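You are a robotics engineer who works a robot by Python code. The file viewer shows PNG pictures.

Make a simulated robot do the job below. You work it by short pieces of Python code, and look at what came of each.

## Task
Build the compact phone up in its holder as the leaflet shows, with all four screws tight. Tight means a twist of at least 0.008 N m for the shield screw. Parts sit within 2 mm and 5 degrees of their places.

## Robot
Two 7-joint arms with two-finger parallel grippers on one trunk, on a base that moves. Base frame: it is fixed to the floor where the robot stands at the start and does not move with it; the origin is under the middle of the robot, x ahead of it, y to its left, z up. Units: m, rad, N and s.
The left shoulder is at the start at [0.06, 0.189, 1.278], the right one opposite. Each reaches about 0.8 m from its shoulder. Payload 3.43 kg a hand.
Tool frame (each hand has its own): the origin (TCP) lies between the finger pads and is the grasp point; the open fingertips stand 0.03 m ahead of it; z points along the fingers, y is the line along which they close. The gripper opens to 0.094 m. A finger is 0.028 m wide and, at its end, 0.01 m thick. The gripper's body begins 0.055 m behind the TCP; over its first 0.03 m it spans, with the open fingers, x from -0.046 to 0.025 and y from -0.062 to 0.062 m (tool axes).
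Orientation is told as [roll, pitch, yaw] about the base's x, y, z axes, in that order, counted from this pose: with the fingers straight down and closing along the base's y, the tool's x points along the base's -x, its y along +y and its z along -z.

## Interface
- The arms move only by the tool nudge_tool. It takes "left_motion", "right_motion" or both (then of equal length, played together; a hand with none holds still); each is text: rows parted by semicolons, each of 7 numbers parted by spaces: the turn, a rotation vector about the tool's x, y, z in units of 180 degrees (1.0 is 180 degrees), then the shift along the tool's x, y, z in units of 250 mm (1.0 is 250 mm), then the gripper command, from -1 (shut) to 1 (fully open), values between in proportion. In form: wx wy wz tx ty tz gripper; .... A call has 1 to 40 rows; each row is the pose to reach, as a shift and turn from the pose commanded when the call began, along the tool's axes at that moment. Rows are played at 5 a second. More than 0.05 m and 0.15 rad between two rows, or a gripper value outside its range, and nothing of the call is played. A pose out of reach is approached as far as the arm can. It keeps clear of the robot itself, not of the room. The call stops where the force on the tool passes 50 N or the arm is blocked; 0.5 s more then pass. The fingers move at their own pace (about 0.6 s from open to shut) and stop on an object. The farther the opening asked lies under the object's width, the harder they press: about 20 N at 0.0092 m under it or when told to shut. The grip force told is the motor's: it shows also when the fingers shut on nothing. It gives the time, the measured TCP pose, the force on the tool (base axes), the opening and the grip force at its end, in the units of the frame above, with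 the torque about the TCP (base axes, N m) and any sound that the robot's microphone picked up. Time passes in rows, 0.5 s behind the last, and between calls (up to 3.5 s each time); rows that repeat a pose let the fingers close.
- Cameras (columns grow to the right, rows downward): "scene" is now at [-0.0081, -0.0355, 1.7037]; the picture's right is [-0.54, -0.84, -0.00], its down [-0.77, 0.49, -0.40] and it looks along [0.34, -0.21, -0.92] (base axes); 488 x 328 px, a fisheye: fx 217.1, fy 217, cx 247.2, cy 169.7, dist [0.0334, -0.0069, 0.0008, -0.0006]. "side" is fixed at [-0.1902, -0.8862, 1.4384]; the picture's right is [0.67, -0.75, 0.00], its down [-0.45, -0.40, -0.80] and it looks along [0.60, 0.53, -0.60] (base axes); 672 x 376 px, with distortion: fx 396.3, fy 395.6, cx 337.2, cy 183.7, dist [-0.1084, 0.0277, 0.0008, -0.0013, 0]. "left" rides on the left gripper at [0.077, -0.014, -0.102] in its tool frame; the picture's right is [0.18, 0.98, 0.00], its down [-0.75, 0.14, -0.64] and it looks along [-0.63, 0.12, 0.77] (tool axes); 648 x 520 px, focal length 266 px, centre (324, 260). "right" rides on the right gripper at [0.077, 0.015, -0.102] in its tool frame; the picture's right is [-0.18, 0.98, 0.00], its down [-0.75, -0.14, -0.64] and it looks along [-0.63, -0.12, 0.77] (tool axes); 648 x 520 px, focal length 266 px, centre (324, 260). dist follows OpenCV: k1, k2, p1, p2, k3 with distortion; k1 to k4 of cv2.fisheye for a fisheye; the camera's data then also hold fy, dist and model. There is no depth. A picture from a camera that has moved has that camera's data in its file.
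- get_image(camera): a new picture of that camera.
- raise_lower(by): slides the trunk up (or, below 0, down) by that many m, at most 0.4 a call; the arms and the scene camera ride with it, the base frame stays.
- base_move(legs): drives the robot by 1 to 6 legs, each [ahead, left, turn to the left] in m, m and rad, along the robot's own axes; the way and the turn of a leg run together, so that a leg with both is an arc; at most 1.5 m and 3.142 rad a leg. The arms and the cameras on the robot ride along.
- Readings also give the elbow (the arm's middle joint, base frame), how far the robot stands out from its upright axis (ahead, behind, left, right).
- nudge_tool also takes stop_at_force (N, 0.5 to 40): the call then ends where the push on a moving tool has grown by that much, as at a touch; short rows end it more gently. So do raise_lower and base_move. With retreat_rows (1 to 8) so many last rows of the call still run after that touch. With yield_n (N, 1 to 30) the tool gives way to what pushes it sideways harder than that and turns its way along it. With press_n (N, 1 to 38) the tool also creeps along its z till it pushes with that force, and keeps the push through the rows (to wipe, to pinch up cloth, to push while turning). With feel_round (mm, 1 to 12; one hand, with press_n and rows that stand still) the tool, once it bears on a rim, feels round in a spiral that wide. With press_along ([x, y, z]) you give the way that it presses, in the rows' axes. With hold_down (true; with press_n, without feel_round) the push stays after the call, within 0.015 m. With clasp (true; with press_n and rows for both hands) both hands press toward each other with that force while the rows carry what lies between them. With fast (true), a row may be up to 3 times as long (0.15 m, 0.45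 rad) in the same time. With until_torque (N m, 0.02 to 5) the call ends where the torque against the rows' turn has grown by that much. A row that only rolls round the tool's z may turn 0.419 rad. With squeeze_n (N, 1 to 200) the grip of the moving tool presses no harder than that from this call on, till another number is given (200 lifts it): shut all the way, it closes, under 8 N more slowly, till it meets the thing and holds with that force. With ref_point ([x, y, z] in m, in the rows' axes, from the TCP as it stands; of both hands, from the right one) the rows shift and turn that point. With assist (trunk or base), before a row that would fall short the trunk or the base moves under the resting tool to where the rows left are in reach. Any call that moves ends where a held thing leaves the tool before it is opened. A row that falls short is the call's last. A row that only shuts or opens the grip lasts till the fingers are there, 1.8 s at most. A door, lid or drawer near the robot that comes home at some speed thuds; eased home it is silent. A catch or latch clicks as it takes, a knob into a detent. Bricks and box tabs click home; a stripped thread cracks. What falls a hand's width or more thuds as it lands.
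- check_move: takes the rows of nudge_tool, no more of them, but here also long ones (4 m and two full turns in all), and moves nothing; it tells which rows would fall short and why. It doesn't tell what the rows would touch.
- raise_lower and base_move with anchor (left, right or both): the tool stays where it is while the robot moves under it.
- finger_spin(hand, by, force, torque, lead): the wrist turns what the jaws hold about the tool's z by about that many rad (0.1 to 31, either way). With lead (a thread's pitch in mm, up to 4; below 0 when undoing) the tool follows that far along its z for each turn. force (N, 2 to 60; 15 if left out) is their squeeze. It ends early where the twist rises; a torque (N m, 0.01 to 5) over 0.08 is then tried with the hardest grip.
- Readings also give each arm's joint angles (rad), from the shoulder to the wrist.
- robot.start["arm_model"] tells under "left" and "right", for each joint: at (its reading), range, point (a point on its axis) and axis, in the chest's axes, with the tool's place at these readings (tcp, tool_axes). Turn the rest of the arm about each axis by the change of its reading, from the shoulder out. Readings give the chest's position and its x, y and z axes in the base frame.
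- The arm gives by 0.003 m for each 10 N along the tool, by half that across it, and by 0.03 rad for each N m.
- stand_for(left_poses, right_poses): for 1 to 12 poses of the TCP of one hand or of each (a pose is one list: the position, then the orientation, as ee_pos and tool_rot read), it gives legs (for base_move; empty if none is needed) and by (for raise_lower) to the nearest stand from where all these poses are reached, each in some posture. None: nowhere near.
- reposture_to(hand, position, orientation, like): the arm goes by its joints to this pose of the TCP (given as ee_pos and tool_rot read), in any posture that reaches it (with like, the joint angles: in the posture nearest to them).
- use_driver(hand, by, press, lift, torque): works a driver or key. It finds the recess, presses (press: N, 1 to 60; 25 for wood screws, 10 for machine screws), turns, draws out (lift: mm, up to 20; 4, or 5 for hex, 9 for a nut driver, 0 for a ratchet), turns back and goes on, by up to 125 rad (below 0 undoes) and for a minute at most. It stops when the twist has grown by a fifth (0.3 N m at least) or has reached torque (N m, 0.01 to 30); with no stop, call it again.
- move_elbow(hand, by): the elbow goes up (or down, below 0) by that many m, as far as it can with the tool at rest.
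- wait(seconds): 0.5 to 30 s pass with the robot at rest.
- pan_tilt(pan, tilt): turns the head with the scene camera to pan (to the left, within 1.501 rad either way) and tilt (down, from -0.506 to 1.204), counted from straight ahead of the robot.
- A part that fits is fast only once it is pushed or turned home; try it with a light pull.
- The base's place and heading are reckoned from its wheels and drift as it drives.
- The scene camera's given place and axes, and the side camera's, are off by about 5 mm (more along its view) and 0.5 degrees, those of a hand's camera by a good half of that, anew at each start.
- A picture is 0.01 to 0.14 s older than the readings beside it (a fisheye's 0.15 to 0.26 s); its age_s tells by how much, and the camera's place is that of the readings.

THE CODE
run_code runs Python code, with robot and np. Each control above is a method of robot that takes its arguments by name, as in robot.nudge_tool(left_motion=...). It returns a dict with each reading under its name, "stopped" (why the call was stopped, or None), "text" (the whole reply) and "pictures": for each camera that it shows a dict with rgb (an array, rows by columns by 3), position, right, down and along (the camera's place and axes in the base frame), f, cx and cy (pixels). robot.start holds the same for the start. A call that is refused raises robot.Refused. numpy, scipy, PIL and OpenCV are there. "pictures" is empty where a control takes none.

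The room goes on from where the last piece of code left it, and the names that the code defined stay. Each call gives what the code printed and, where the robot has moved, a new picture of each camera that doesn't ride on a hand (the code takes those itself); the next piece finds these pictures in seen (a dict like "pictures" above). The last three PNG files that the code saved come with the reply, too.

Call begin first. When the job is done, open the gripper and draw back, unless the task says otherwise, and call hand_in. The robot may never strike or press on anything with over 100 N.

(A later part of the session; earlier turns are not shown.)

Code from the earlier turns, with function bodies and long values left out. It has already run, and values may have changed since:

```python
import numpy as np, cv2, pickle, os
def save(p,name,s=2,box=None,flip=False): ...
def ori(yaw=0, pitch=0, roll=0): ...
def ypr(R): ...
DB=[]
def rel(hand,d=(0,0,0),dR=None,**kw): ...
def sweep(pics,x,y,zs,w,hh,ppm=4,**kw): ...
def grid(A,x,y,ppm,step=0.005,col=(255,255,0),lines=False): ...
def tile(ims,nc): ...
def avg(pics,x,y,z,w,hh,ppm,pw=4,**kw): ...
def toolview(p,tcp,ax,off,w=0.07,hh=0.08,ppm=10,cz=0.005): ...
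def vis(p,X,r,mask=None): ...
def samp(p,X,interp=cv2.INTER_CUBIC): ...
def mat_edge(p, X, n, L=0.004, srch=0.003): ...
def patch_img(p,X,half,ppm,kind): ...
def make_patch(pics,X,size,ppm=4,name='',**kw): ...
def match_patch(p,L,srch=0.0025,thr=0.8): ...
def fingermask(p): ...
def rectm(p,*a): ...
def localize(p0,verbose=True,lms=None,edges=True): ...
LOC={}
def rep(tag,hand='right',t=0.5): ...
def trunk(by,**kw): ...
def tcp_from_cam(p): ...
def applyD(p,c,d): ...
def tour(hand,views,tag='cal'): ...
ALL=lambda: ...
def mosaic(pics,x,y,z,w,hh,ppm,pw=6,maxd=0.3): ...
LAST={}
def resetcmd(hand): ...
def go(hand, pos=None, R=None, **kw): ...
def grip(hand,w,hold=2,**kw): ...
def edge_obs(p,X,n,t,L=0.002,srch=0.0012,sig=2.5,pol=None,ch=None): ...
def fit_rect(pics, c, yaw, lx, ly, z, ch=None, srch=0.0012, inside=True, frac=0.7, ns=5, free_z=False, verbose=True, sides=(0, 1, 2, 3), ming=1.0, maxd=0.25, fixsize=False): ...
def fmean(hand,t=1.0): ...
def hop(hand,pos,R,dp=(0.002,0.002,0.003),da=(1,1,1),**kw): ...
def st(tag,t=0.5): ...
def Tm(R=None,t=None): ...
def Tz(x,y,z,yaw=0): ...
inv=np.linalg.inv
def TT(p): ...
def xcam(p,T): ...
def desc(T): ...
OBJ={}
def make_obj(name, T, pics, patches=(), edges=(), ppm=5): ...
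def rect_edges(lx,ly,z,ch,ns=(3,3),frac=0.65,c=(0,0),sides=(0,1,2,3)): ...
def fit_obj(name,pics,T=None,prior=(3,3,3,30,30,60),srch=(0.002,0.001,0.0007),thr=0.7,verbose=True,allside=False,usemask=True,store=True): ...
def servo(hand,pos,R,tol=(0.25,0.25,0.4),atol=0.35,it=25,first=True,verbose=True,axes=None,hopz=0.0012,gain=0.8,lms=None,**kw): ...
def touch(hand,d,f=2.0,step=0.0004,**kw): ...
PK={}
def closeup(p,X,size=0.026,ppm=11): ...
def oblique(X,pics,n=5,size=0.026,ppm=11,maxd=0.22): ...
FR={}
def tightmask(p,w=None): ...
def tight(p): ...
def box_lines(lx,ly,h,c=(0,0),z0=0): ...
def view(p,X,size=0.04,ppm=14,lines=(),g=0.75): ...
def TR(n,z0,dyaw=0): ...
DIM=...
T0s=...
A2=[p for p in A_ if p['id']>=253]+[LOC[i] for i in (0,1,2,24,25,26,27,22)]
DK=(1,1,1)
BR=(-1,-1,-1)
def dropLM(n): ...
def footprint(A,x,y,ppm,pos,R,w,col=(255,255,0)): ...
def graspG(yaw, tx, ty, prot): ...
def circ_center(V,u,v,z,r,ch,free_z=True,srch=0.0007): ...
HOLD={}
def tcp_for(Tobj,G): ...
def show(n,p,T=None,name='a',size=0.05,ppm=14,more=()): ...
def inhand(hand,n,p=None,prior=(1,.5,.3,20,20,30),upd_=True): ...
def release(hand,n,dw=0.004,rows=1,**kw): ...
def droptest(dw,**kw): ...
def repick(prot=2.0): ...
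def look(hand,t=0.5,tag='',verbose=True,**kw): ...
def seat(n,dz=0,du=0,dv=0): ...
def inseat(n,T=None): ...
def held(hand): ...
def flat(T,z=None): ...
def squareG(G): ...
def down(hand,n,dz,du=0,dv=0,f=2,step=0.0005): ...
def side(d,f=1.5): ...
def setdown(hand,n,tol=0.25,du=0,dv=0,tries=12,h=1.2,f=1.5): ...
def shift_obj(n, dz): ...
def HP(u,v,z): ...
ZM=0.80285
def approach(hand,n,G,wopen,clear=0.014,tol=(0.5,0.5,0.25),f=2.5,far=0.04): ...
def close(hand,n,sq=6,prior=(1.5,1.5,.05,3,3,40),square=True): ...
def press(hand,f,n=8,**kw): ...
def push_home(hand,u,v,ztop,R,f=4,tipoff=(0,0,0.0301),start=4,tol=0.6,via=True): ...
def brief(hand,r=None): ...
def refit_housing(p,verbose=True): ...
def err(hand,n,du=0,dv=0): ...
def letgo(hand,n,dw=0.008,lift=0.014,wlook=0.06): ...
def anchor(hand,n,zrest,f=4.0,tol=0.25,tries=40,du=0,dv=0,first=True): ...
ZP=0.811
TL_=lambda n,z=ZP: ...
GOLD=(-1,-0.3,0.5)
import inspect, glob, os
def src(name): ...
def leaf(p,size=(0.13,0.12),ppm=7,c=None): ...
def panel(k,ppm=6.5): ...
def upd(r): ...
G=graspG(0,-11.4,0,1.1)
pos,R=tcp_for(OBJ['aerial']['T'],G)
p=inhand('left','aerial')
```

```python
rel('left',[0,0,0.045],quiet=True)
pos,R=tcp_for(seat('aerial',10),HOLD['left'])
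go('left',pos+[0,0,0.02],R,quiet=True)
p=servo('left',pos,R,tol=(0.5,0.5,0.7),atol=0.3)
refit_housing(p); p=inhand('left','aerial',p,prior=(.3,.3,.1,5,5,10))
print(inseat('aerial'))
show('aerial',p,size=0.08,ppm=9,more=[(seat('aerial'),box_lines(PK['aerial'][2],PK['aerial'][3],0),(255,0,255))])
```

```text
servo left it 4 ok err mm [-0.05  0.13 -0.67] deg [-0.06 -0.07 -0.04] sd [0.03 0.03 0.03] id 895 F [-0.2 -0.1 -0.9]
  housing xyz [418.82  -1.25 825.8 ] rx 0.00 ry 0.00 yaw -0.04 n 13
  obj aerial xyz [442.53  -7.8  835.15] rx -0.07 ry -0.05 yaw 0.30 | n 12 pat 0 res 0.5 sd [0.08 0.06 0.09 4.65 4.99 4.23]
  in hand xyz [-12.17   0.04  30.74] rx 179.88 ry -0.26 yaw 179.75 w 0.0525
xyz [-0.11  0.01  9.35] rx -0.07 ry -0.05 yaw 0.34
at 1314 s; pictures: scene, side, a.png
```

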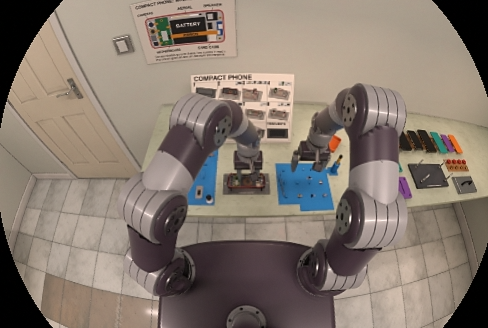

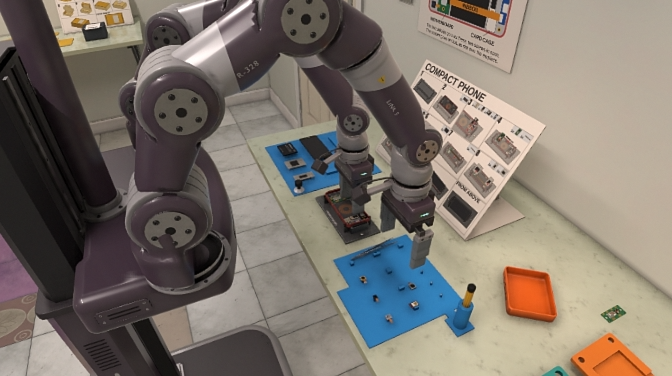

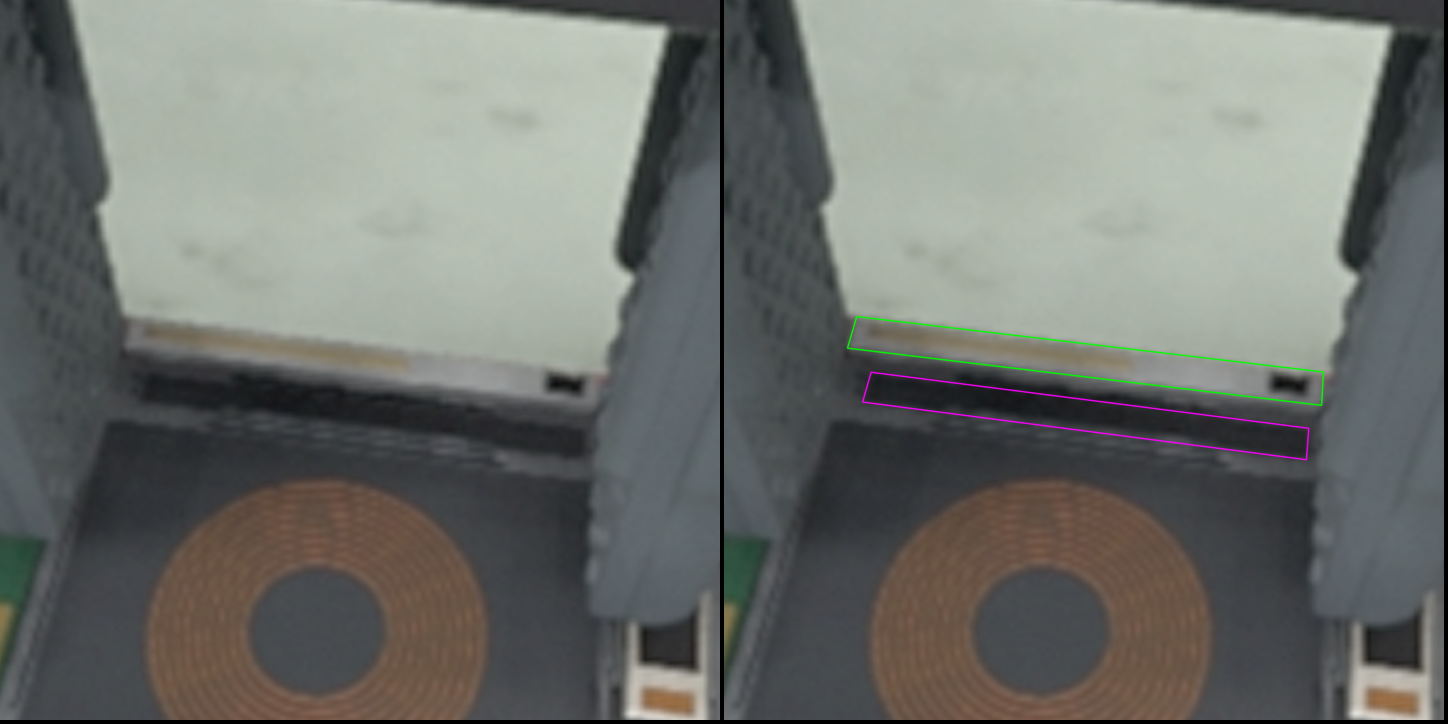

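```python
HOLD['left']=graspG(0,-12.18,0.05,0.63)
pos,R=tcp_for(seat('aerial',5.0),HOLD['left'])
go('left',pos,R,step=0.001,stop_at_force=2.5,quiet=True)
p=anchor('left','aerial',3.47,f=3.0,tol=0.25)
print(inseat('aerial',held('left')))
```

```text
anchored after 36 err [0.08 0.02 3.27] F [ 0.6 -0.9  4.8] rms [0.41 0.54 3.41 1.07 1.67 3.25]
xyz [0.08 0.02 3.27] rx -0.18 ry -0.13 yaw -0.07
at 1352 s; pictures: scene, side
```

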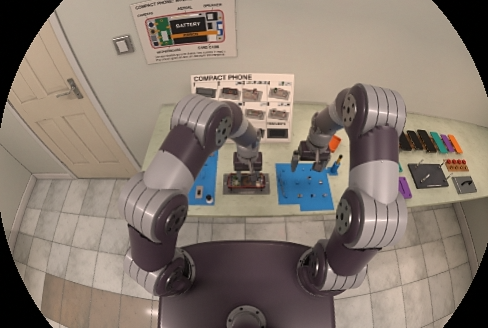

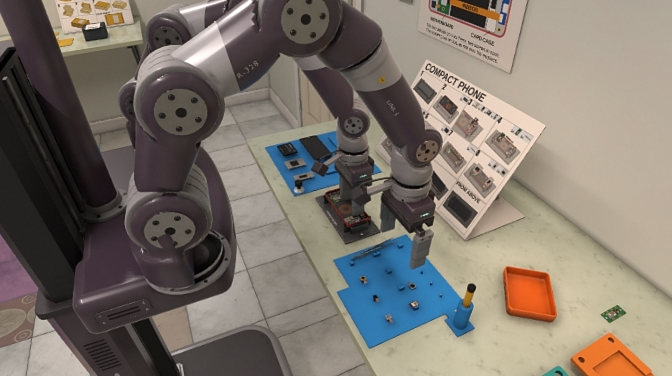

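```python
letgo('left','aerial',dw=0.005,wlook=0.075)
p=LAST['left']; show('aerial',p,size=0.08,ppm=9,more=[(seat('aerial'),box_lines(PK['aerial'][2],PK['aerial'][3],0),(255,0,255))])
```

```text
hand shift [ 0.22 -0.09  0.15]
left p [ 0.4295 -0.0078  0.8723] ypr [0.   0.06 0.4 ] F [-0.2 -1.1  0.5] w 0.0745 gf 0.1 stop 
  housing xyz [419.08  -0.88 825.8 ] rx 0.00 ry 0.00 yaw 0.01 n 14
  obj aerial xyz [442.99  -7.15 825.79] rx -0.00 ry -0.00 yaw 0.59 | n 15 pat 0 res 0.2 sd [0.06 0.05 0.05 1.99 2.   3.39]
  landed xyz [ 0.08  0.27 -0.01] rx -0.00 ry -0.00 yaw 0.58
at 1357 s; pictures: scene, side, a.png
```

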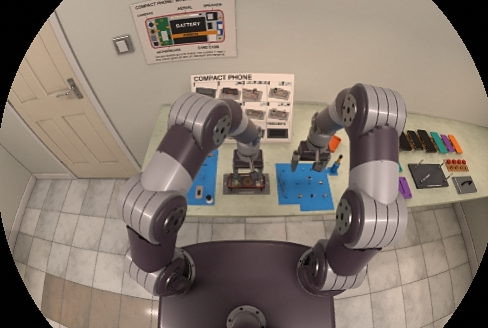

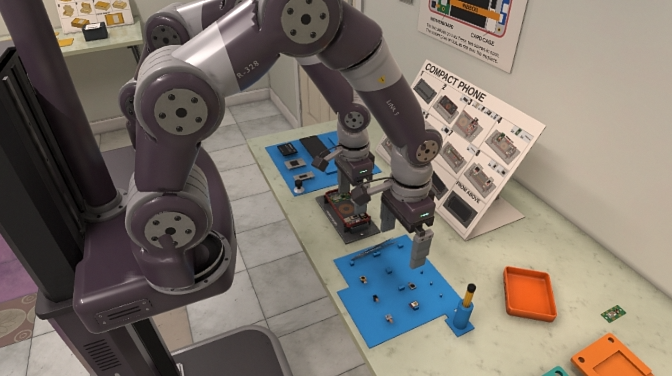

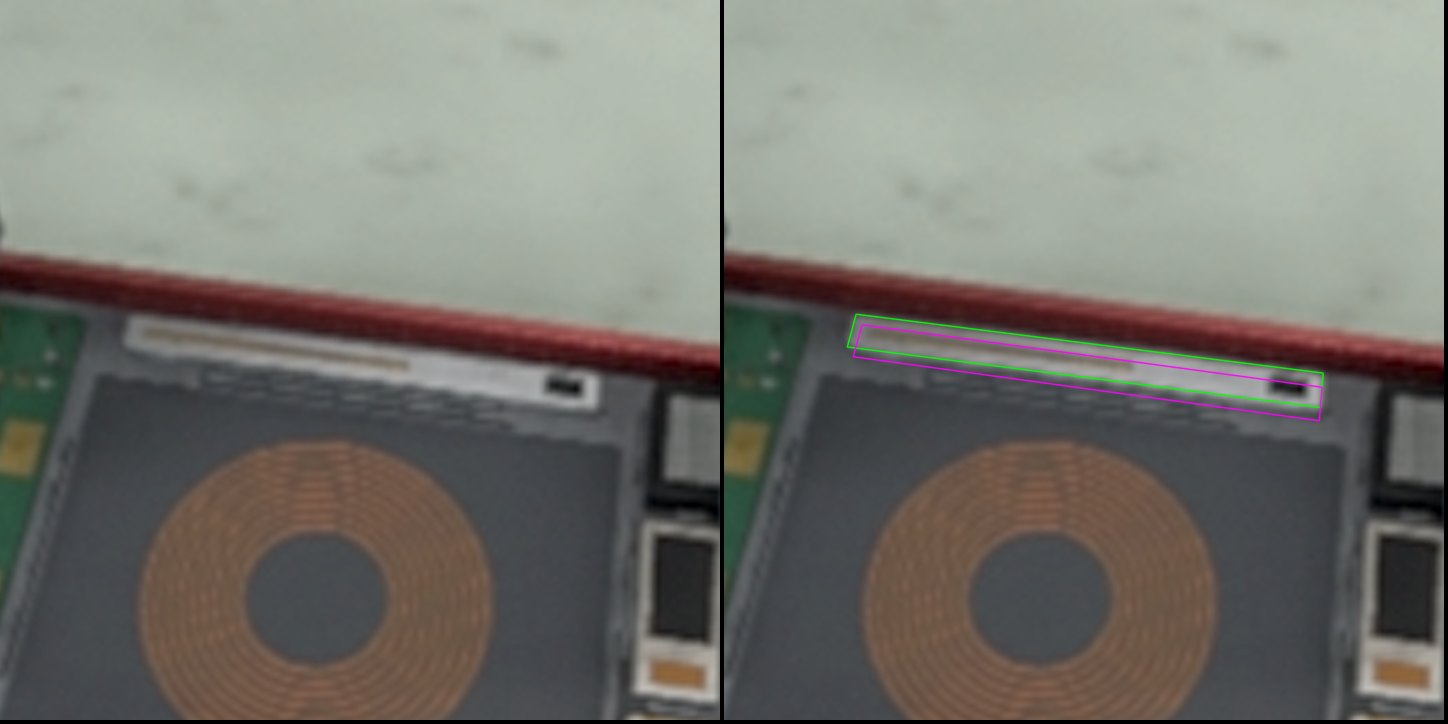

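```python
s=push_home('left',11.6,-6.5,2.4,ori(0),f=5,tol=0.4,start=6)
print(s)
grip('left',0.075)
p=look('left'); refit_housing(p); fit_obj('aerial',p,flat(OBJ['aerial']['T'],0.8258),prior=(2,2,.02,1,1,40)); print(inseat('aerial'))
```

```text
>> heard: snap
left p [ 0.4309 -0.0077  0.8586] ypr [-0.   -0.23 -0.34] F [-0.6  0.3  1.9] w 0.0 gf 0.1 stop stopped in row 11 (left hand): the force on the tool changed
  touch: snap True tip [11.84 -7.26  2.66]
  press: snap False F [-0.1  1.2  4.8] tip [11.86 -7.4   2.53]
True
left p [ 0.4297 -0.0081  0.8728] ypr [ 0.   -0.06 -0.23] F [-0.3  0.1  0.4] w 0.0755 gf 0.1 stop 
  loc left 947 n 111 med 0.06 d [-1.04 -0.19 -0.07 -1.08  0.26 -0.54] sd [0.04 0.03 0.03] tcp [430.65  -8.06 873.79] [-0.09  0.13 -0.24]
  housing xyz [419.07  -0.91 825.8 ] rx 0.00 ry 0.00 yaw 0.01 n 14
  obj aerial xyz [443.13  -7.38 825.8 ] rx -0.00 ry 0.00 yaw 0.50 | n 15 pat 0 res 0.4 sd [0.05 0.06 0.02 1.   1.   3.22]
xyz [ 0.23  0.07 -0.  ] rx -0.00 ry 0.00 yaw 0.49
at 1372 s; pictures: scene, side
```

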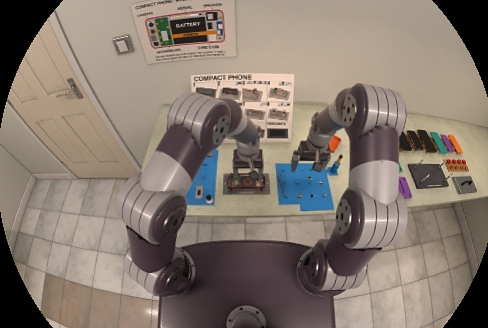

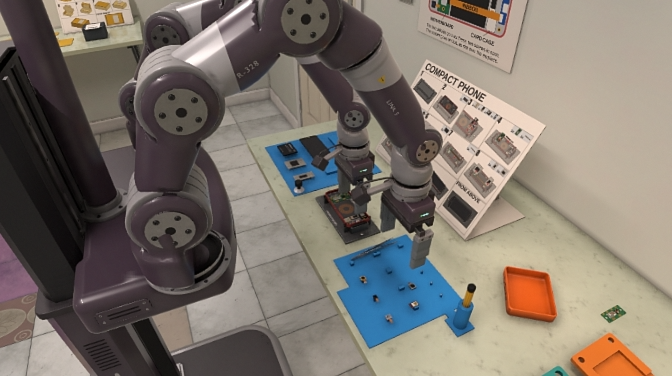

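```python
rel('left',[0,0,0.05],quiet=True); go('left',[0.42,0.25,0.93],ori(0),quiet=True)
for n in ('fcam','ear','cam2','cam1'): print(n,np.round(FR[n],4),desc(T0s[n]),DIM[n])
print(len(A2),[(p['id'],np.round(p['tcpv'][0],3),np.round(ypr(p['tcpv'][1]),0)) for p in A2])
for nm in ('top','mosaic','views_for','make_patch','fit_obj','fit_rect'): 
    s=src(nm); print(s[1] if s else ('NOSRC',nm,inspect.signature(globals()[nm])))
print(DK,BR,GOLD)
print(OBJ['cage']['E'][:3], len(OBJ['cage']['L']))
```

```text
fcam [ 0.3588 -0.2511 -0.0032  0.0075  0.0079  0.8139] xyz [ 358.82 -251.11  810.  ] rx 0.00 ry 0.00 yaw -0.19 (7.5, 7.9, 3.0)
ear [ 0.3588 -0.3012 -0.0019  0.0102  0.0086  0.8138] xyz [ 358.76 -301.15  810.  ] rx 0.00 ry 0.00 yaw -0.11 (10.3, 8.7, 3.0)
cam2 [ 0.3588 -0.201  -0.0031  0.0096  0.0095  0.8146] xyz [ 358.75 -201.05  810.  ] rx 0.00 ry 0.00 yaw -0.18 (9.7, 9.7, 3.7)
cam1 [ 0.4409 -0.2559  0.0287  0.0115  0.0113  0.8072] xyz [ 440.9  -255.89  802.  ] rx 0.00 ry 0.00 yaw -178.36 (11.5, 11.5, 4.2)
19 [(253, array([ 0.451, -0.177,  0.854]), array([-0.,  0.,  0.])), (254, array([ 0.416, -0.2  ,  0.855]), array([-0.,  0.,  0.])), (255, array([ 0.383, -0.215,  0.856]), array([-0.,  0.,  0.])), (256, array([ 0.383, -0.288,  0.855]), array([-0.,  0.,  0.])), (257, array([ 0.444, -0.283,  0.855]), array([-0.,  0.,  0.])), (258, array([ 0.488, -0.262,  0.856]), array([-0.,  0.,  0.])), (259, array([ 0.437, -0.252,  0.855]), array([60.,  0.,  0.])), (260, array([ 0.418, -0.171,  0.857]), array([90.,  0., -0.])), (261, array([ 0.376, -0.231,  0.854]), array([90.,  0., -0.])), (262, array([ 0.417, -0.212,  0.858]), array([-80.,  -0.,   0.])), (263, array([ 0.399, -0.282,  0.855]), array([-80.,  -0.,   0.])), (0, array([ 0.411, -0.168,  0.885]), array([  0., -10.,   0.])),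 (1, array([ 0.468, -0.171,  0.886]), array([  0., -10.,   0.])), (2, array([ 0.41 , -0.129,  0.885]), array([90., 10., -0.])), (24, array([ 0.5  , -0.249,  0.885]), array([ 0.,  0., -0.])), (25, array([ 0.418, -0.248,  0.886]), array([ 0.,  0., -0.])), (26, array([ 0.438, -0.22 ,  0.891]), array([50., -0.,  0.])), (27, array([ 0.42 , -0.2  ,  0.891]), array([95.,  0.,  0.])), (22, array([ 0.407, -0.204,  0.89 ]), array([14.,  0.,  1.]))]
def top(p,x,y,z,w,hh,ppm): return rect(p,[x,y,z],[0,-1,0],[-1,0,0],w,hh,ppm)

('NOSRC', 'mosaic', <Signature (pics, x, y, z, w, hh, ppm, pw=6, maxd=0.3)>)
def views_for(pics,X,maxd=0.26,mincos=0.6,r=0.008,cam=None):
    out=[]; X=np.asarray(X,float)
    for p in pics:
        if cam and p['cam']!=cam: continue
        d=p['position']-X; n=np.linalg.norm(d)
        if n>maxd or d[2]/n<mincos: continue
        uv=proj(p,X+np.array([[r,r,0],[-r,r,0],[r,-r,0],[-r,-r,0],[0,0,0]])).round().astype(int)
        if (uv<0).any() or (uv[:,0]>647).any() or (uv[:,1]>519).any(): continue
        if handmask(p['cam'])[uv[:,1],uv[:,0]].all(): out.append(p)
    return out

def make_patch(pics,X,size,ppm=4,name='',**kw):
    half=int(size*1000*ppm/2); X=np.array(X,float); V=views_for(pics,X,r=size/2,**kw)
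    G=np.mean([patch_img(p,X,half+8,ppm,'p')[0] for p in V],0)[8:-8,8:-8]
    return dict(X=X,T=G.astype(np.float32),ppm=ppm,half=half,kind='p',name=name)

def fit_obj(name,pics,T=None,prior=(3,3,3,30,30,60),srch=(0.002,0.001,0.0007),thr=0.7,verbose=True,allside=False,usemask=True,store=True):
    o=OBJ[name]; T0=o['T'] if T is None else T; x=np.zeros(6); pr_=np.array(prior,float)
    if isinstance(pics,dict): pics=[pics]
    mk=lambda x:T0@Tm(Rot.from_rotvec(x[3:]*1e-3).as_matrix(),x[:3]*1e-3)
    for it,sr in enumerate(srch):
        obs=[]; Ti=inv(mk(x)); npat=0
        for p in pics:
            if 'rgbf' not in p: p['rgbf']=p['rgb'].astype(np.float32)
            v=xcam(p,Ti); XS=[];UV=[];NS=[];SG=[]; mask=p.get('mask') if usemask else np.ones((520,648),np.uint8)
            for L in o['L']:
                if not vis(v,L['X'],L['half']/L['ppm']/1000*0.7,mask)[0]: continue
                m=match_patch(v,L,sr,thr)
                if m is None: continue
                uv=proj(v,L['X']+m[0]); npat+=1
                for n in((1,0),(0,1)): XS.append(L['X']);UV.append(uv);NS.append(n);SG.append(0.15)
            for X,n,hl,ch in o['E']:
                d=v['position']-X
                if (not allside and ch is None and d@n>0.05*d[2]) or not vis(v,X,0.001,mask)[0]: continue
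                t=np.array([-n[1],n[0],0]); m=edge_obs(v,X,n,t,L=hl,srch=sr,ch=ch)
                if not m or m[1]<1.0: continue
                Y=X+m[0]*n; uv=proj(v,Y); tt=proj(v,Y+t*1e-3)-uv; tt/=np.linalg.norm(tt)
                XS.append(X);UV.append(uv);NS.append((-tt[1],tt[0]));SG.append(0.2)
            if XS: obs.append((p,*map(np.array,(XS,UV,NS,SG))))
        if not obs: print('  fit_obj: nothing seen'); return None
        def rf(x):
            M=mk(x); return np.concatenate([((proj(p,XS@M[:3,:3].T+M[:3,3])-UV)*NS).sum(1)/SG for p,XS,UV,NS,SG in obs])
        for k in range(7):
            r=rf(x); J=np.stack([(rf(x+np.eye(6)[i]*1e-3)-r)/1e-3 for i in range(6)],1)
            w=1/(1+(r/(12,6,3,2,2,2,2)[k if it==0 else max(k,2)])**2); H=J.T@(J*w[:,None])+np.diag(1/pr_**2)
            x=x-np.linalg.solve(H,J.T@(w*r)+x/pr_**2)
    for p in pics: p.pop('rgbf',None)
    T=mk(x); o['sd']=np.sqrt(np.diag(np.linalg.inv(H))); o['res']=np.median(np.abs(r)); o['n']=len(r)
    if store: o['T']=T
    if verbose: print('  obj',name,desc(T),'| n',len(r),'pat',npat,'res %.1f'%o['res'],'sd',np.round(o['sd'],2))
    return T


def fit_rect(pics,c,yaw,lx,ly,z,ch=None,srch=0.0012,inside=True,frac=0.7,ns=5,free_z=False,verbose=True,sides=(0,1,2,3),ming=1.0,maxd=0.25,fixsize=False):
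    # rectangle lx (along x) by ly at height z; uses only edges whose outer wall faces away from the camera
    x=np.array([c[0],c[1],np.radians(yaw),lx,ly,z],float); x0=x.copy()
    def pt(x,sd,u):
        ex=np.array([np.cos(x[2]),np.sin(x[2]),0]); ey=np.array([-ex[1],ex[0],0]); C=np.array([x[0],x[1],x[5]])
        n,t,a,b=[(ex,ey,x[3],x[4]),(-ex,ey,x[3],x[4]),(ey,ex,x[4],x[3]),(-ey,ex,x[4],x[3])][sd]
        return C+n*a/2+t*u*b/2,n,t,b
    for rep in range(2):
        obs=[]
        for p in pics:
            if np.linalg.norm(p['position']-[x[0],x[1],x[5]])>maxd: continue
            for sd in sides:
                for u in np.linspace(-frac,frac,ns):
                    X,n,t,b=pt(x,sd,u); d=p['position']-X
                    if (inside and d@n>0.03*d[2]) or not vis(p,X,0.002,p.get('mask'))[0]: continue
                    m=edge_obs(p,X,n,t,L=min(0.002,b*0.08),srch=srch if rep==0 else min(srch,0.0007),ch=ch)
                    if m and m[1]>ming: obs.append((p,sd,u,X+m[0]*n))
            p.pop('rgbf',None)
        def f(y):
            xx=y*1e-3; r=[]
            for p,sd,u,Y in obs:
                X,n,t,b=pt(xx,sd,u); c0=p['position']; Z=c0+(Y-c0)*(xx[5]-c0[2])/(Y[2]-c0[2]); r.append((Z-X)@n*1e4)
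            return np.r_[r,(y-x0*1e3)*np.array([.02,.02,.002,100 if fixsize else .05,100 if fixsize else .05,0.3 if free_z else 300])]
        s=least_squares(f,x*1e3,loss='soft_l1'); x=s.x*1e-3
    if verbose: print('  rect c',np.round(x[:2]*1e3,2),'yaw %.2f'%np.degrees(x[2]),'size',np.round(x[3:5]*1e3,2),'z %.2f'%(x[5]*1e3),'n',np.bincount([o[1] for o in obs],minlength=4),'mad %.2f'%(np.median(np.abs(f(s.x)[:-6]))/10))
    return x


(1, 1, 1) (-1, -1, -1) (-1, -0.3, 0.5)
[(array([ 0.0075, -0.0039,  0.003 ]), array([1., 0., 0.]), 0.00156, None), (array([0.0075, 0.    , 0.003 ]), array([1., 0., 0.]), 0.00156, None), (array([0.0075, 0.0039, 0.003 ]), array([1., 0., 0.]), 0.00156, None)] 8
at 1375 s; pictures: scene, side
```

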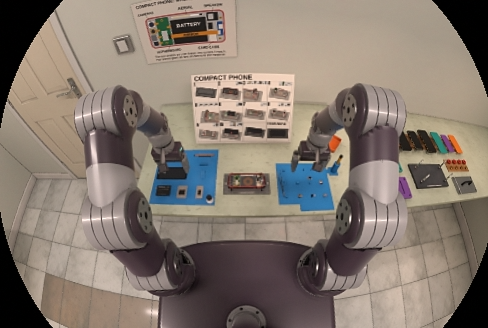

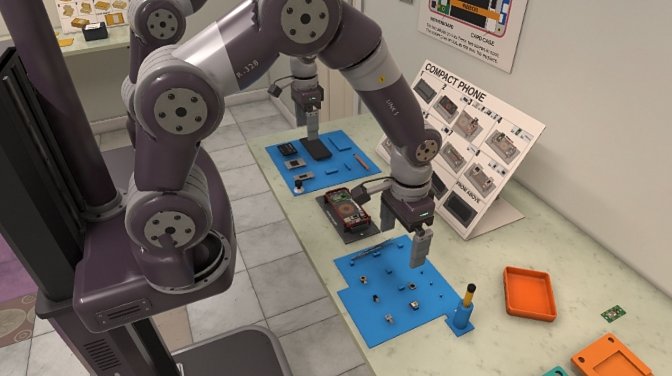

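```python
grip('right',0.05)
B1=tour('right',[(0.359,-0.209,0.853,90,0,0),(0.359,-0.259,0.853,90,0,0),(0.359,-0.309,0.853,90,0,0),(0.359,-0.275,0.853,90,0,0),(0.359,-0.225,0.853,90,0,0)])
ims=[]
for n,k in (('cam2',0),('fcam',1),('ear',2)):
    X=np.r_[FR[n][:2],FR[n][5]]+[0,-0.004,0]
    ims.append(view(B1[k],X,0.03,16))
for n in ('cam2','fcam','ear'):
    X=np.r_[FR[n][:2],FR[n][5]]+[0,-0.004,0]
    ims.append(view(LOC[256 if n!='cam2' else 255],X,0.03,16))
save(tile(ims,3),'a',1)
```

```text
right p [ 0.4277 -0.221   0.9226] ypr [ 0.17 -0.06 -0.06] F [0.3 0.6 0.4] w 0.051 gf 0.1 stop 
  loc right 948 n 33 med 0.09 d [-0.97  0.13 -0.59  0.46 -0.93  0.57] sd [0.05 0.05 0.07] tcp [ 357.36 -209.48  854.76] [90.21  0.31 -0.1 ]
  loc right 949 n 59 med 0.10 d [-0.35  0.08  0.06 -0.55 -1.8  -0.16] sd [0.04 0.04 0.07] tcp [ 359.01 -258.22  854.01] [90.17 -0.25 -0.05]
  loc right 950 n 87 med 0.15 d [ 0.47 -0.54  0.94 -0.33 -1.03 -1.11] sd [0.04 0.04 0.08] tcp [ 357.18 -309.81  851.7 ] [89.67 -0.23  0.06]
  loc right 951 n 68 med 0.14 d [ 0.27 -0.07 -0.5   0.13 -0.71 -1.19] sd [0.04 0.04 0.08] tcp [ 358.75 -275.68  853.4 ] [90.18  0.27  0.06]
  loc right 952 n 36 med 0.11 d [ 0.25 -0.04  0.7   0.52 -2.03  1.2 ] sd [0.04 0.04 0.07] tcp [ 360.65 -222.43  853.29] [89.86  0.    0.05]
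at 1389 s; pictures: scene, side, a.png
```

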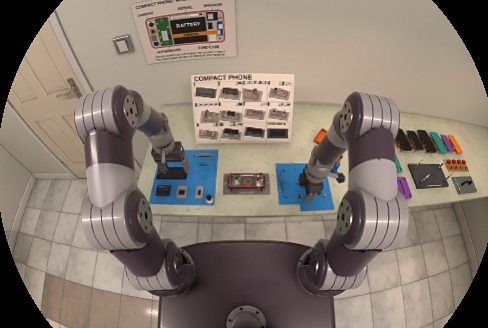

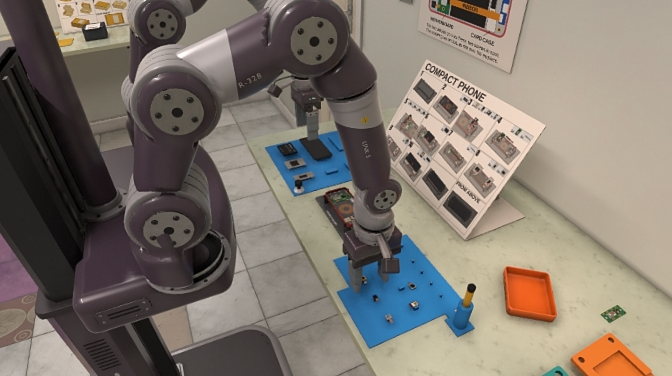

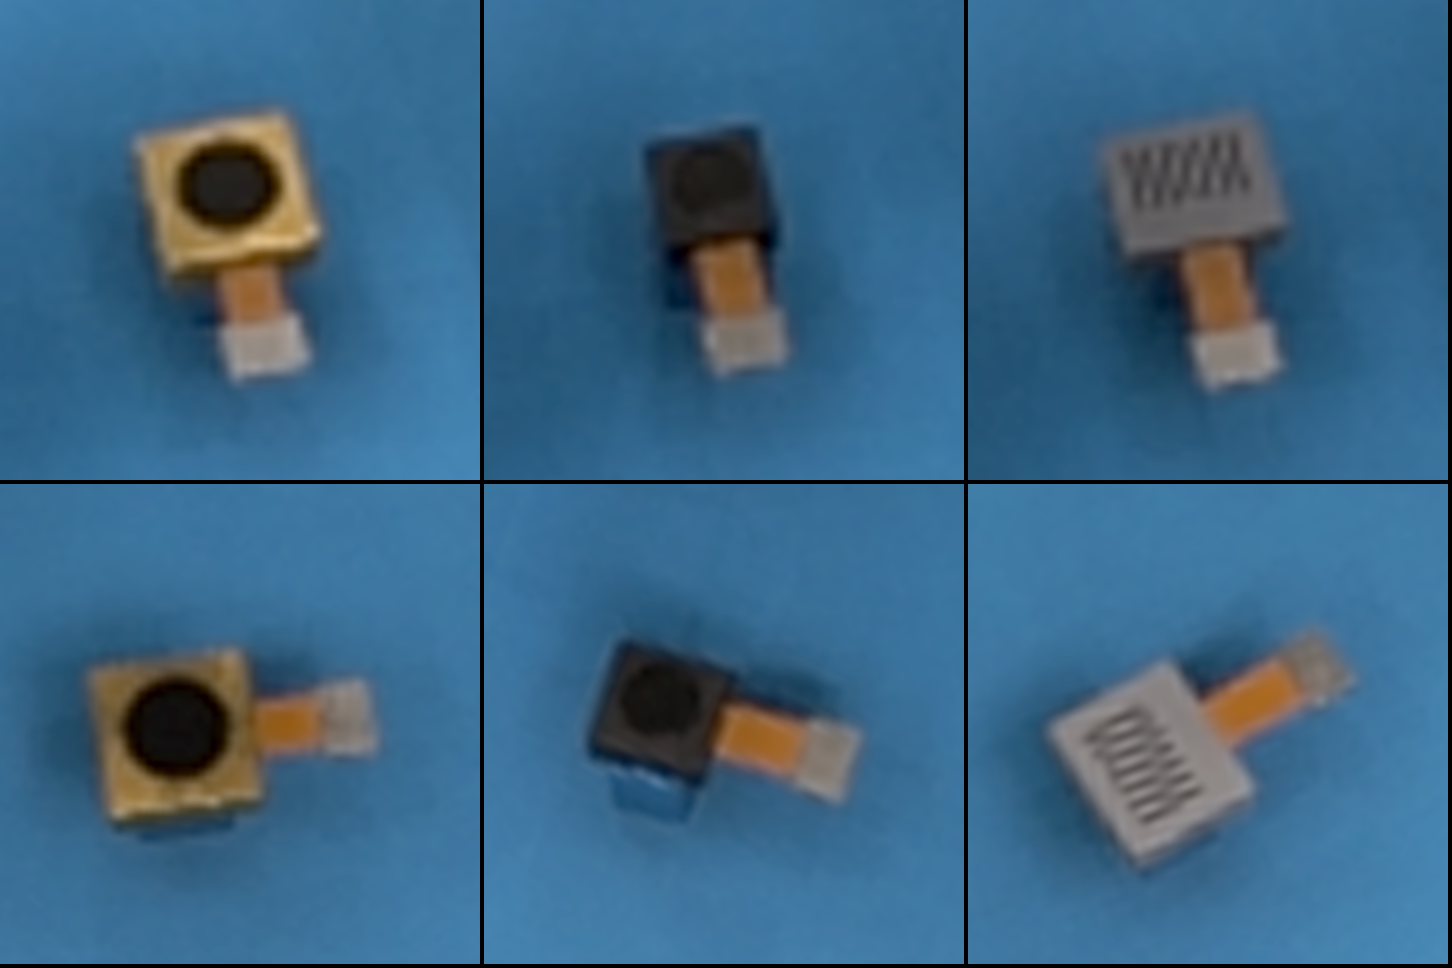

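```python
AV=A2+B1
TN={n:Tz(FR[n][0],FR[n][1],ZP,np.degrees(FR[n][2])) if False else None for n in ()}
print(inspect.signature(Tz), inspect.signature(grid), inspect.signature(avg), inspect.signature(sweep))
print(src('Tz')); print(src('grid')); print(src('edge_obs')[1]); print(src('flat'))
for n,pv in (('fcam',-10.7),('ear',-12.2),('cam2',-10.7)):
    c=FR[n][:2]; print(n)
    fit_rect(AV,c,0,FR[n][3],FR[n][4],FR[n][5],free_z=True)
    fit_rect(AV,c+[0,pv/1e3],0,0.0046,0.0034,0.813,free_z=True,frac=0.4,ns=3)
    fit_rect(AV,c+[0,(pv+1.7-DIM[n][1]/2)/2e3],0,0.0036,0.004,0.813,free_z=True,frac=0.4,ns=3,sides=(0,1),ch=(1,0,-1),inside=False)
```

```text
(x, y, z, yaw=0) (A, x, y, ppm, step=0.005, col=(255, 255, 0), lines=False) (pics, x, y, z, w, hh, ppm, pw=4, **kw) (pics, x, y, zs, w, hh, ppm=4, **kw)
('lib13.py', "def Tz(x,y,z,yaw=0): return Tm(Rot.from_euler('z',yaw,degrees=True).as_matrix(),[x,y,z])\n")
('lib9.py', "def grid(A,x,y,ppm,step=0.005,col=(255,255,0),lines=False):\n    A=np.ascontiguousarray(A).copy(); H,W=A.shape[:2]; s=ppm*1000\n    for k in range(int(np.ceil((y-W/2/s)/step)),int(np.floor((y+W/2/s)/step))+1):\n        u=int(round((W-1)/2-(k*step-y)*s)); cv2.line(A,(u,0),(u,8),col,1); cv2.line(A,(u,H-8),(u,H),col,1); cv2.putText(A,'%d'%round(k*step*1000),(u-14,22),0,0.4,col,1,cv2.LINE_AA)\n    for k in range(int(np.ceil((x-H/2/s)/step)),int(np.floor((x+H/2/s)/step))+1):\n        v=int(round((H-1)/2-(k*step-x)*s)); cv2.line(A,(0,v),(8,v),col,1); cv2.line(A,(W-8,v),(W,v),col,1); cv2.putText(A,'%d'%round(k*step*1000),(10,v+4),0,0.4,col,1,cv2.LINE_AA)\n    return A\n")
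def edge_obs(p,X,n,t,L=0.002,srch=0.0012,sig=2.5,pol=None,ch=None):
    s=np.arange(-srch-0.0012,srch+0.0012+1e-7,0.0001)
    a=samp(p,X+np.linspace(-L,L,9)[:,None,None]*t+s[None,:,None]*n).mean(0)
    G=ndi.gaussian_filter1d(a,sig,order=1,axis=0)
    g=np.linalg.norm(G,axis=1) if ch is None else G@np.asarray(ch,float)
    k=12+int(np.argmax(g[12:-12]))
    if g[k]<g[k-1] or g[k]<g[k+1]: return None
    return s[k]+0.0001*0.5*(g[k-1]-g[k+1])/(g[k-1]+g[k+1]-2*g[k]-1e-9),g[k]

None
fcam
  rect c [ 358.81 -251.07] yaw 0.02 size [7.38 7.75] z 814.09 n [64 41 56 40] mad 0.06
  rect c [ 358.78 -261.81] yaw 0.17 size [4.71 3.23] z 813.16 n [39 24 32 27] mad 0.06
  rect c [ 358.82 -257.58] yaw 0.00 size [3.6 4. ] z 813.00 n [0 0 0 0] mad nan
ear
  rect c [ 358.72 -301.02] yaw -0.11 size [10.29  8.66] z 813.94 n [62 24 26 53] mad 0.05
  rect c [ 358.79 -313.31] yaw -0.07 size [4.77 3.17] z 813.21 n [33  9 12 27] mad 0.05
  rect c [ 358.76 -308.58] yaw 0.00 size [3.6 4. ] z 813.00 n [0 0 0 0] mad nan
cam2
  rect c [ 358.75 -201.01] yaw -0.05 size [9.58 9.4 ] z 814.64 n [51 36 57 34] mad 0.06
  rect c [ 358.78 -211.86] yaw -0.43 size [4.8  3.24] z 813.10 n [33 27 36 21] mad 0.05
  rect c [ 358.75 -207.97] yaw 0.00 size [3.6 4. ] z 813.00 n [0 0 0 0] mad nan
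at 1389 s; pictures: none, as the robot has not moved
```

```python
OR=(-1,0,1)
for n,pv in (('fcam',-10.7),('ear',-12.2),('cam2',-10.7)):
    c=FR[n][:2]
    fit_rect(AV,c+[0,(pv+1.7-DIM[n][1]/2)/2e3],0,0.0036,0.004,0.813,free_z=True,frac=0.4,ns=3,sides=(0,1),ch=OR,inside=False)
c=FR['cam1'][:2]; a=FR['cam1'][2]; e=np.array([-np.sin(a),np.cos(a)])
fit_rect(AV,c,np.degrees(a),0.0115,0.0115,0.8072,free_z=True)
fit_rect(AV,c+e*0.0108,np.degrees(a),0.0046,0.0034,0.805,free_z=True,frac=0.4,ns=3)
fit_rect(AV,c+e*0.0075,np.degrees(a),0.0036,0.003,0.805,free_z=True,frac=0.3,ns=3,sides=(0,1),ch=OR,inside=False)
ims=[]
for n in ('fcam','ear','cam2','cam1'):
    x,y=FR[n][:2]; y+= -0.004 if n!='cam1' else 0.004
    A=avg(AV,x,y,FR[n][5],0.028,0.018,22); A=A[0] if isinstance(A,tuple) else A
    ims.append(grid(np.clip(A,0,255).astype(np.uint8),x,y,22,0.002))
save(tile(ims,2),'a',1)
```

```text
rect c [ 358.81 -257.58] yaw -0.15 size [3.6 4. ] z 812.87 n [57 54  0  0] mad 0.06
  rect c [ 358.83 -308.57] yaw 0.48 size [3.55 4.  ] z 812.89 n [42 39  0  0] mad 0.05
  rect c [ 358.82 -207.97] yaw -0.71 size [3.7 4. ] z 812.85 n [54 54  0  0] mad 0.06
  rect c [ 440.88 -255.88] yaw 1.60 size [11.5  11.29] z 807.11 n [61  0 48 48] mad 0.08
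  rect c [ 440.95 -245.12] yaw 1.79 size [4.63 3.34] z 805.21 n [57  0 30 31] mad 0.06
  rect c [ 441.05 -248.37] yaw 2.65 size [3.73 3.  ] z 804.79 n [57 60  0  0] mad 0.08
at 1389 s; pictures: a.png
```

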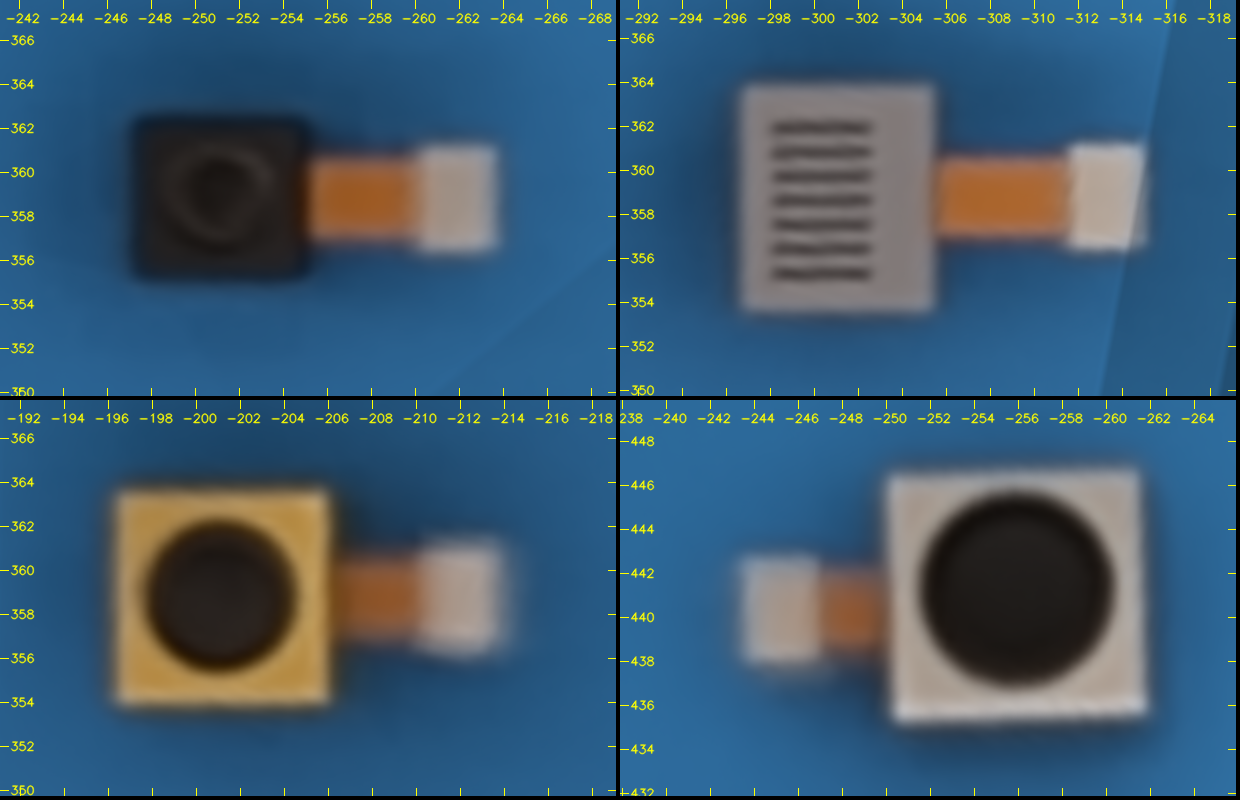

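```python
DIM.update(fcam=(7.4,7.8,3.05),ear=(10.3,8.66,2.95),cam2=(9.6,9.45,3.65),cam1=(11.5,11.3,4.25))
PV=dict(fcam=-10.74,ear=-12.29,cam2=-10.85,cam1=-10.77)
TS=dict(fcam=Tz(.35881,-.25107,ZP,0),ear=Tz(.35875,-.30102,ZP,0),cam2=Tz(.35876,-.20101,ZP,0),cam1=Tz(.44088,-.25588,ZM,181.6))
def tailmodel(n,patches):
    lx,ly,hh=DIM[n]; pv=PV[n]; tv=(pv+1.62-ly/2)/2; tl=-ly/2-(pv+1.62)
    E_=rect_edges(lx,ly,hh,None,ns=(2,2),frac=0.45,sides=(0,1,2))
    E_+=[(s*1.8,tv+d*tl*0.2,1.87,s,0,0.6,OR) for s in(-1,1) for d in(-1,1)]
    E_+=[(s*2.37,pv,2.15,s,0,0.8,BR) for s in(-1,1)]+[(d,pv+1.62,2.15,0,1,0.5,(0.3,-0.3,-1)) for d in(-0.7,0.7)]+[(d,pv-1.62,2.15,0,-1,0.6,None) for d in(-1,1)]
    make_obj(n,TS[n],AV,patches,E_)
tailmodel('fcam',[]); tailmodel('ear',[(0,0,2.95,7)]); tailmodel('cam2',[(0,0,3.85,8.4)]); tailmodel('cam1',[(0,0,4.6,10.2)])
for n,ks in (('fcam',(1,3)),('ear',(2,3)),('cam2',(0,4))):
    for k in ks: fit_obj(n,B1[k],TS[n],prior=(2,2,.05,2,2,40),store=False)
for k in (257,258,259,262): fit_obj('cam1',LOC[k],TS['cam1'],prior=(2,2,.05,2,2,40),store=False)
G=graspG(90,-3,0,1.8); print(tcp_for(OBJ['fcam']['T'],G)); print(tcp_for(seat('fcam'),G)[0]-OBJ['housing']['T'][:3,3])
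```

```text
obj fcam xyz [ 358.8  -251.11  811.  ] rx 0.00 ry -0.00 yaw -0.05 | n 12 pat 0 res 0.3 sd [ 0.08  0.08  0.05  1.99  2.   10.76]
  obj fcam xyz [ 358.82 -250.95  811.  ] rx 0.00 ry -0.00 yaw -0.32 | n 12 pat 0 res 0.3 sd [ 0.09  0.09  0.05  1.99  2.   11.15]
  obj ear xyz [ 358.74 -300.67  811.  ] rx 0.01 ry -0.00 yaw -0.02 | n 14 pat 1 res 0.6 sd [0.06 0.07 0.05 1.99 2.   8.2 ]
  obj ear xyz [ 358.75 -300.94  811.  ] rx 0.01 ry 0.00 yaw 0.35 | n 14 pat 1 res 0.4 sd [0.05 0.05 0.05 1.99 2.   6.81]
  obj cam2 xyz [ 358.83 -201.07  811.  ] rx 0.00 ry -0.00 yaw -0.03 | n 14 pat 1 res 0.3 sd [0.06 0.07 0.05 1.99 2.   8.92]
  obj cam2 xyz [ 358.79 -201.01  811.  ] rx -0.00 ry -0.00 yaw 0.09 | n 14 pat 1 res 0.4 sd [0.06 0.07 0.05 1.99 2.   9.71]
  obj cam1 xyz [ 441.01 -255.85  802.85] rx -0.01 ry 0.01 yaw -179.84 | n 16 pat 1 res 0.6 sd [0.08 0.05 0.05 1.99 2.   9.99]
  obj cam1 xyz [ 440.84 -255.81  802.85] rx 0.00 ry 0.01 yaw 179.83 | n 16 pat 1 res 0.7 sd [0.05 0.04 0.05 2.   2.   6.86]
  obj cam1 xyz [ 441.05 -255.9   802.85] rx -0.01 ry 0.01 yaw 179.68 | n 14 pat 1 res 0.9 sd [ 0.07  0.07  0.05  1.99  2.   10.35]
  obj cam1 xyz [ 440.99 -256.05  802.85] rx 0.01 ry 0.01 yaw -179.85 | n 14 pat 1 res 0.7 sd [ 0.07  0.1   0.05  1.99  2.   10.34]
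(array([ 0.3588, -0.2541,  0.8429]), array([[-0., -1.,  0.],
       [-1.,  0.,  0.],
       [ 0.,  0., -1.]]))
[-0.0203  0.0529  0.0319]
at 1389 s; pictures: none, as the robot has not moved
```

```python
def pick(hand,n,G,wopen,sq=7,tol=(0.5,0.3,0.25),size=0.03):
    p=approach(hand,n,G,wopen,tol=tol)
    p=close(hand,n,sq)
    prot=HOLD[hand][2,3]*1e3-30.1; print('  protrusion %.2f'%prot)
    return p
G=graspG(90,-3,0,1.75)
p=pick('right','fcam',G,0.016)
show('fcam',p,size=0.035,ppm=16)
```

```text
servo right it 1 ok err mm [-0.36 -0.28  0.14] deg [ 0.01  0.04 -0.25] sd [0.04 0.04 0.08] id 954 F [0.6 0.6 0. ]
  obj fcam xyz [ 358.86 -251.06  811.  ] rx 0.00 ry -0.00 yaw 0.15 | n 12 pat 0 res 0.4 sd [0.07 0.07 0.05 1.99 2.   9.32]
  servo right it 3 ok err mm [0.25 0.06 0.23] deg [0.03 0.24 0.26] sd [0.04 0.04 0.07] id 958 F [-0.2 -0.3  0.2]
right p [ 0.3591 -0.2536  0.8439] ypr [90.47  0.06  0.29] F [ 0.3  0.7 -0.4] w 0.0069 gf 7.6 stop 
  obj fcam xyz [ 359.1  -250.94  811.  ] rx -0.00 ry 0.00 yaw 0.53 | n 4 pat 0 res 0.3 sd [ 0.2   0.13  0.05  3.    3.   24.16]
  in hand xyz [-3.25  0.05 32.22] rx 179.98 ry 0.14 yaw -90.11
  protrusion 2.12
at 1400 s; pictures: scene, side, a.png
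```

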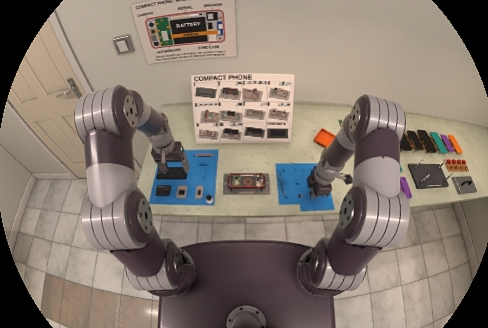

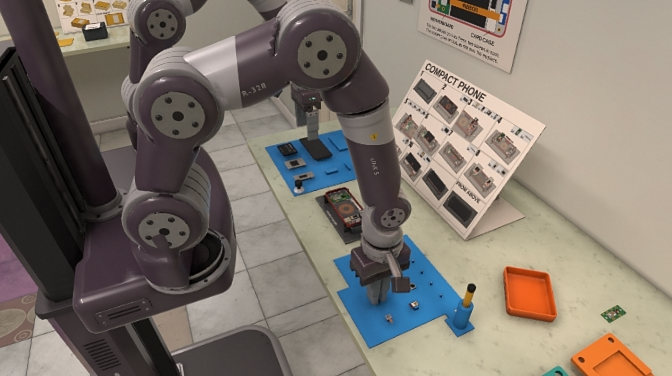

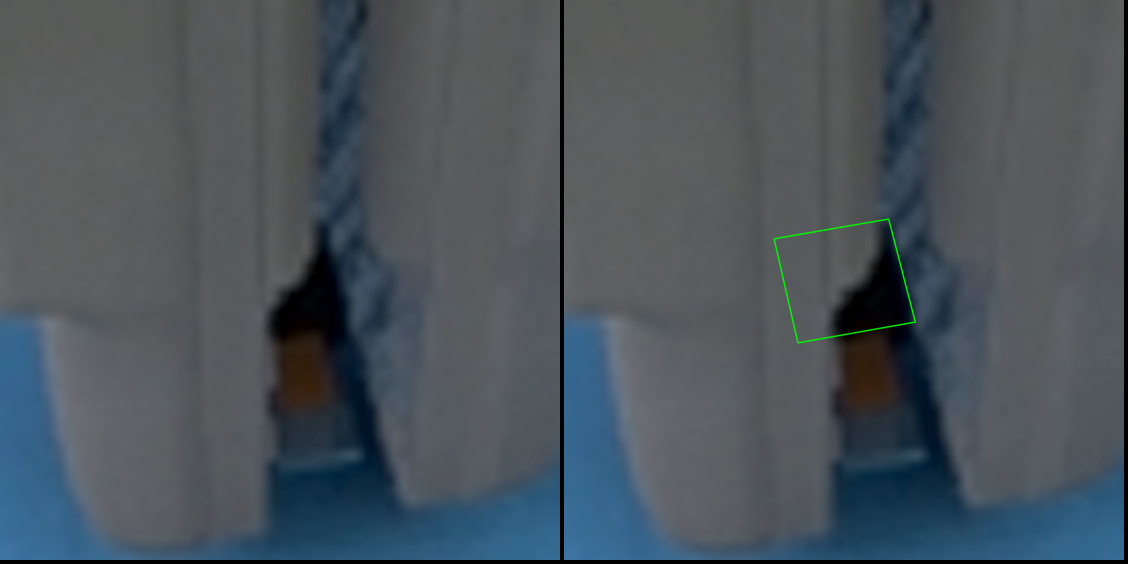

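```python
p=LAST['right']; print(desc(inv(TT(p))@Tz(.35883,-.25107,ZP,0)))
HOLD['right']=graspG(90,-3.2,0,2.12)
rel('right',[0,0,0.008],step=0.002,quiet=True)
p=inhand('right','fcam',upd_=False); A1=view(p,held('right')[:3,3],0.03,16)
rel('right',[0,0,0.055],quiet=True)
pos,R=tcp_for(seat('fcam',10),HOLD['right'])
go('right',pos+[0,0,0.025],R,quiet=True)
p=servo('right',pos,R,tol=(0.5,0.5,0.7),atol=0.3)
refit_housing(p); p=inhand('right','fcam',p,upd_=False)
A2_=view(p,held('right')[:3,3],0.03,16,[(held('right'),box_lines(*DIM['fcam'])+box_lines(4.74,3.24,2.15,(0,PV['fcam'])),(0,255,0))])
save(tile([A1,A2_],2),'a',1); save(p,'b',1.5,flip=True)
```

```text
xyz [-3.13  0.32 32.22] rx 179.98 ry 0.14 yaw -89.57
  obj fcam xyz [ 358.51 -250.49  818.01] rx -0.46 ry 0.18 yaw 1.51 | n 4 pat 0 res 0.6 sd [ 0.19  0.23  0.29 19.29 19.98 21.68]
  in hand xyz [-3.78  0.04 32.1 ] rx 179.54 ry -0.01 yaw -91.09 w 0.0069
  servo right it 1 ok err mm [ 0.3  -0.03 -0.45] deg [ 0.05 -0.17 -0.12] sd [0.03 0.03 0.04] id 962 F [-0.3 -0.6 -0.1]
  housing xyz [419.44  -1.01 825.8 ] rx 0.00 ry 0.00 yaw 0.18 n 12
  obj fcam xyz [399.09  55.29 835.41] rx -0.14 ry -0.18 yaw 0.15 | n 4 pat 0 res 0.1 sd [ 0.19  0.22  0.29 19.3  19.98 21.15]
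  in hand xyz [-3.46  0.09 32.17] rx 179.81 ry 0.01 yaw -90.26 w 0.0069
at 1408 s; pictures: scene, side, a.png, b.png
```

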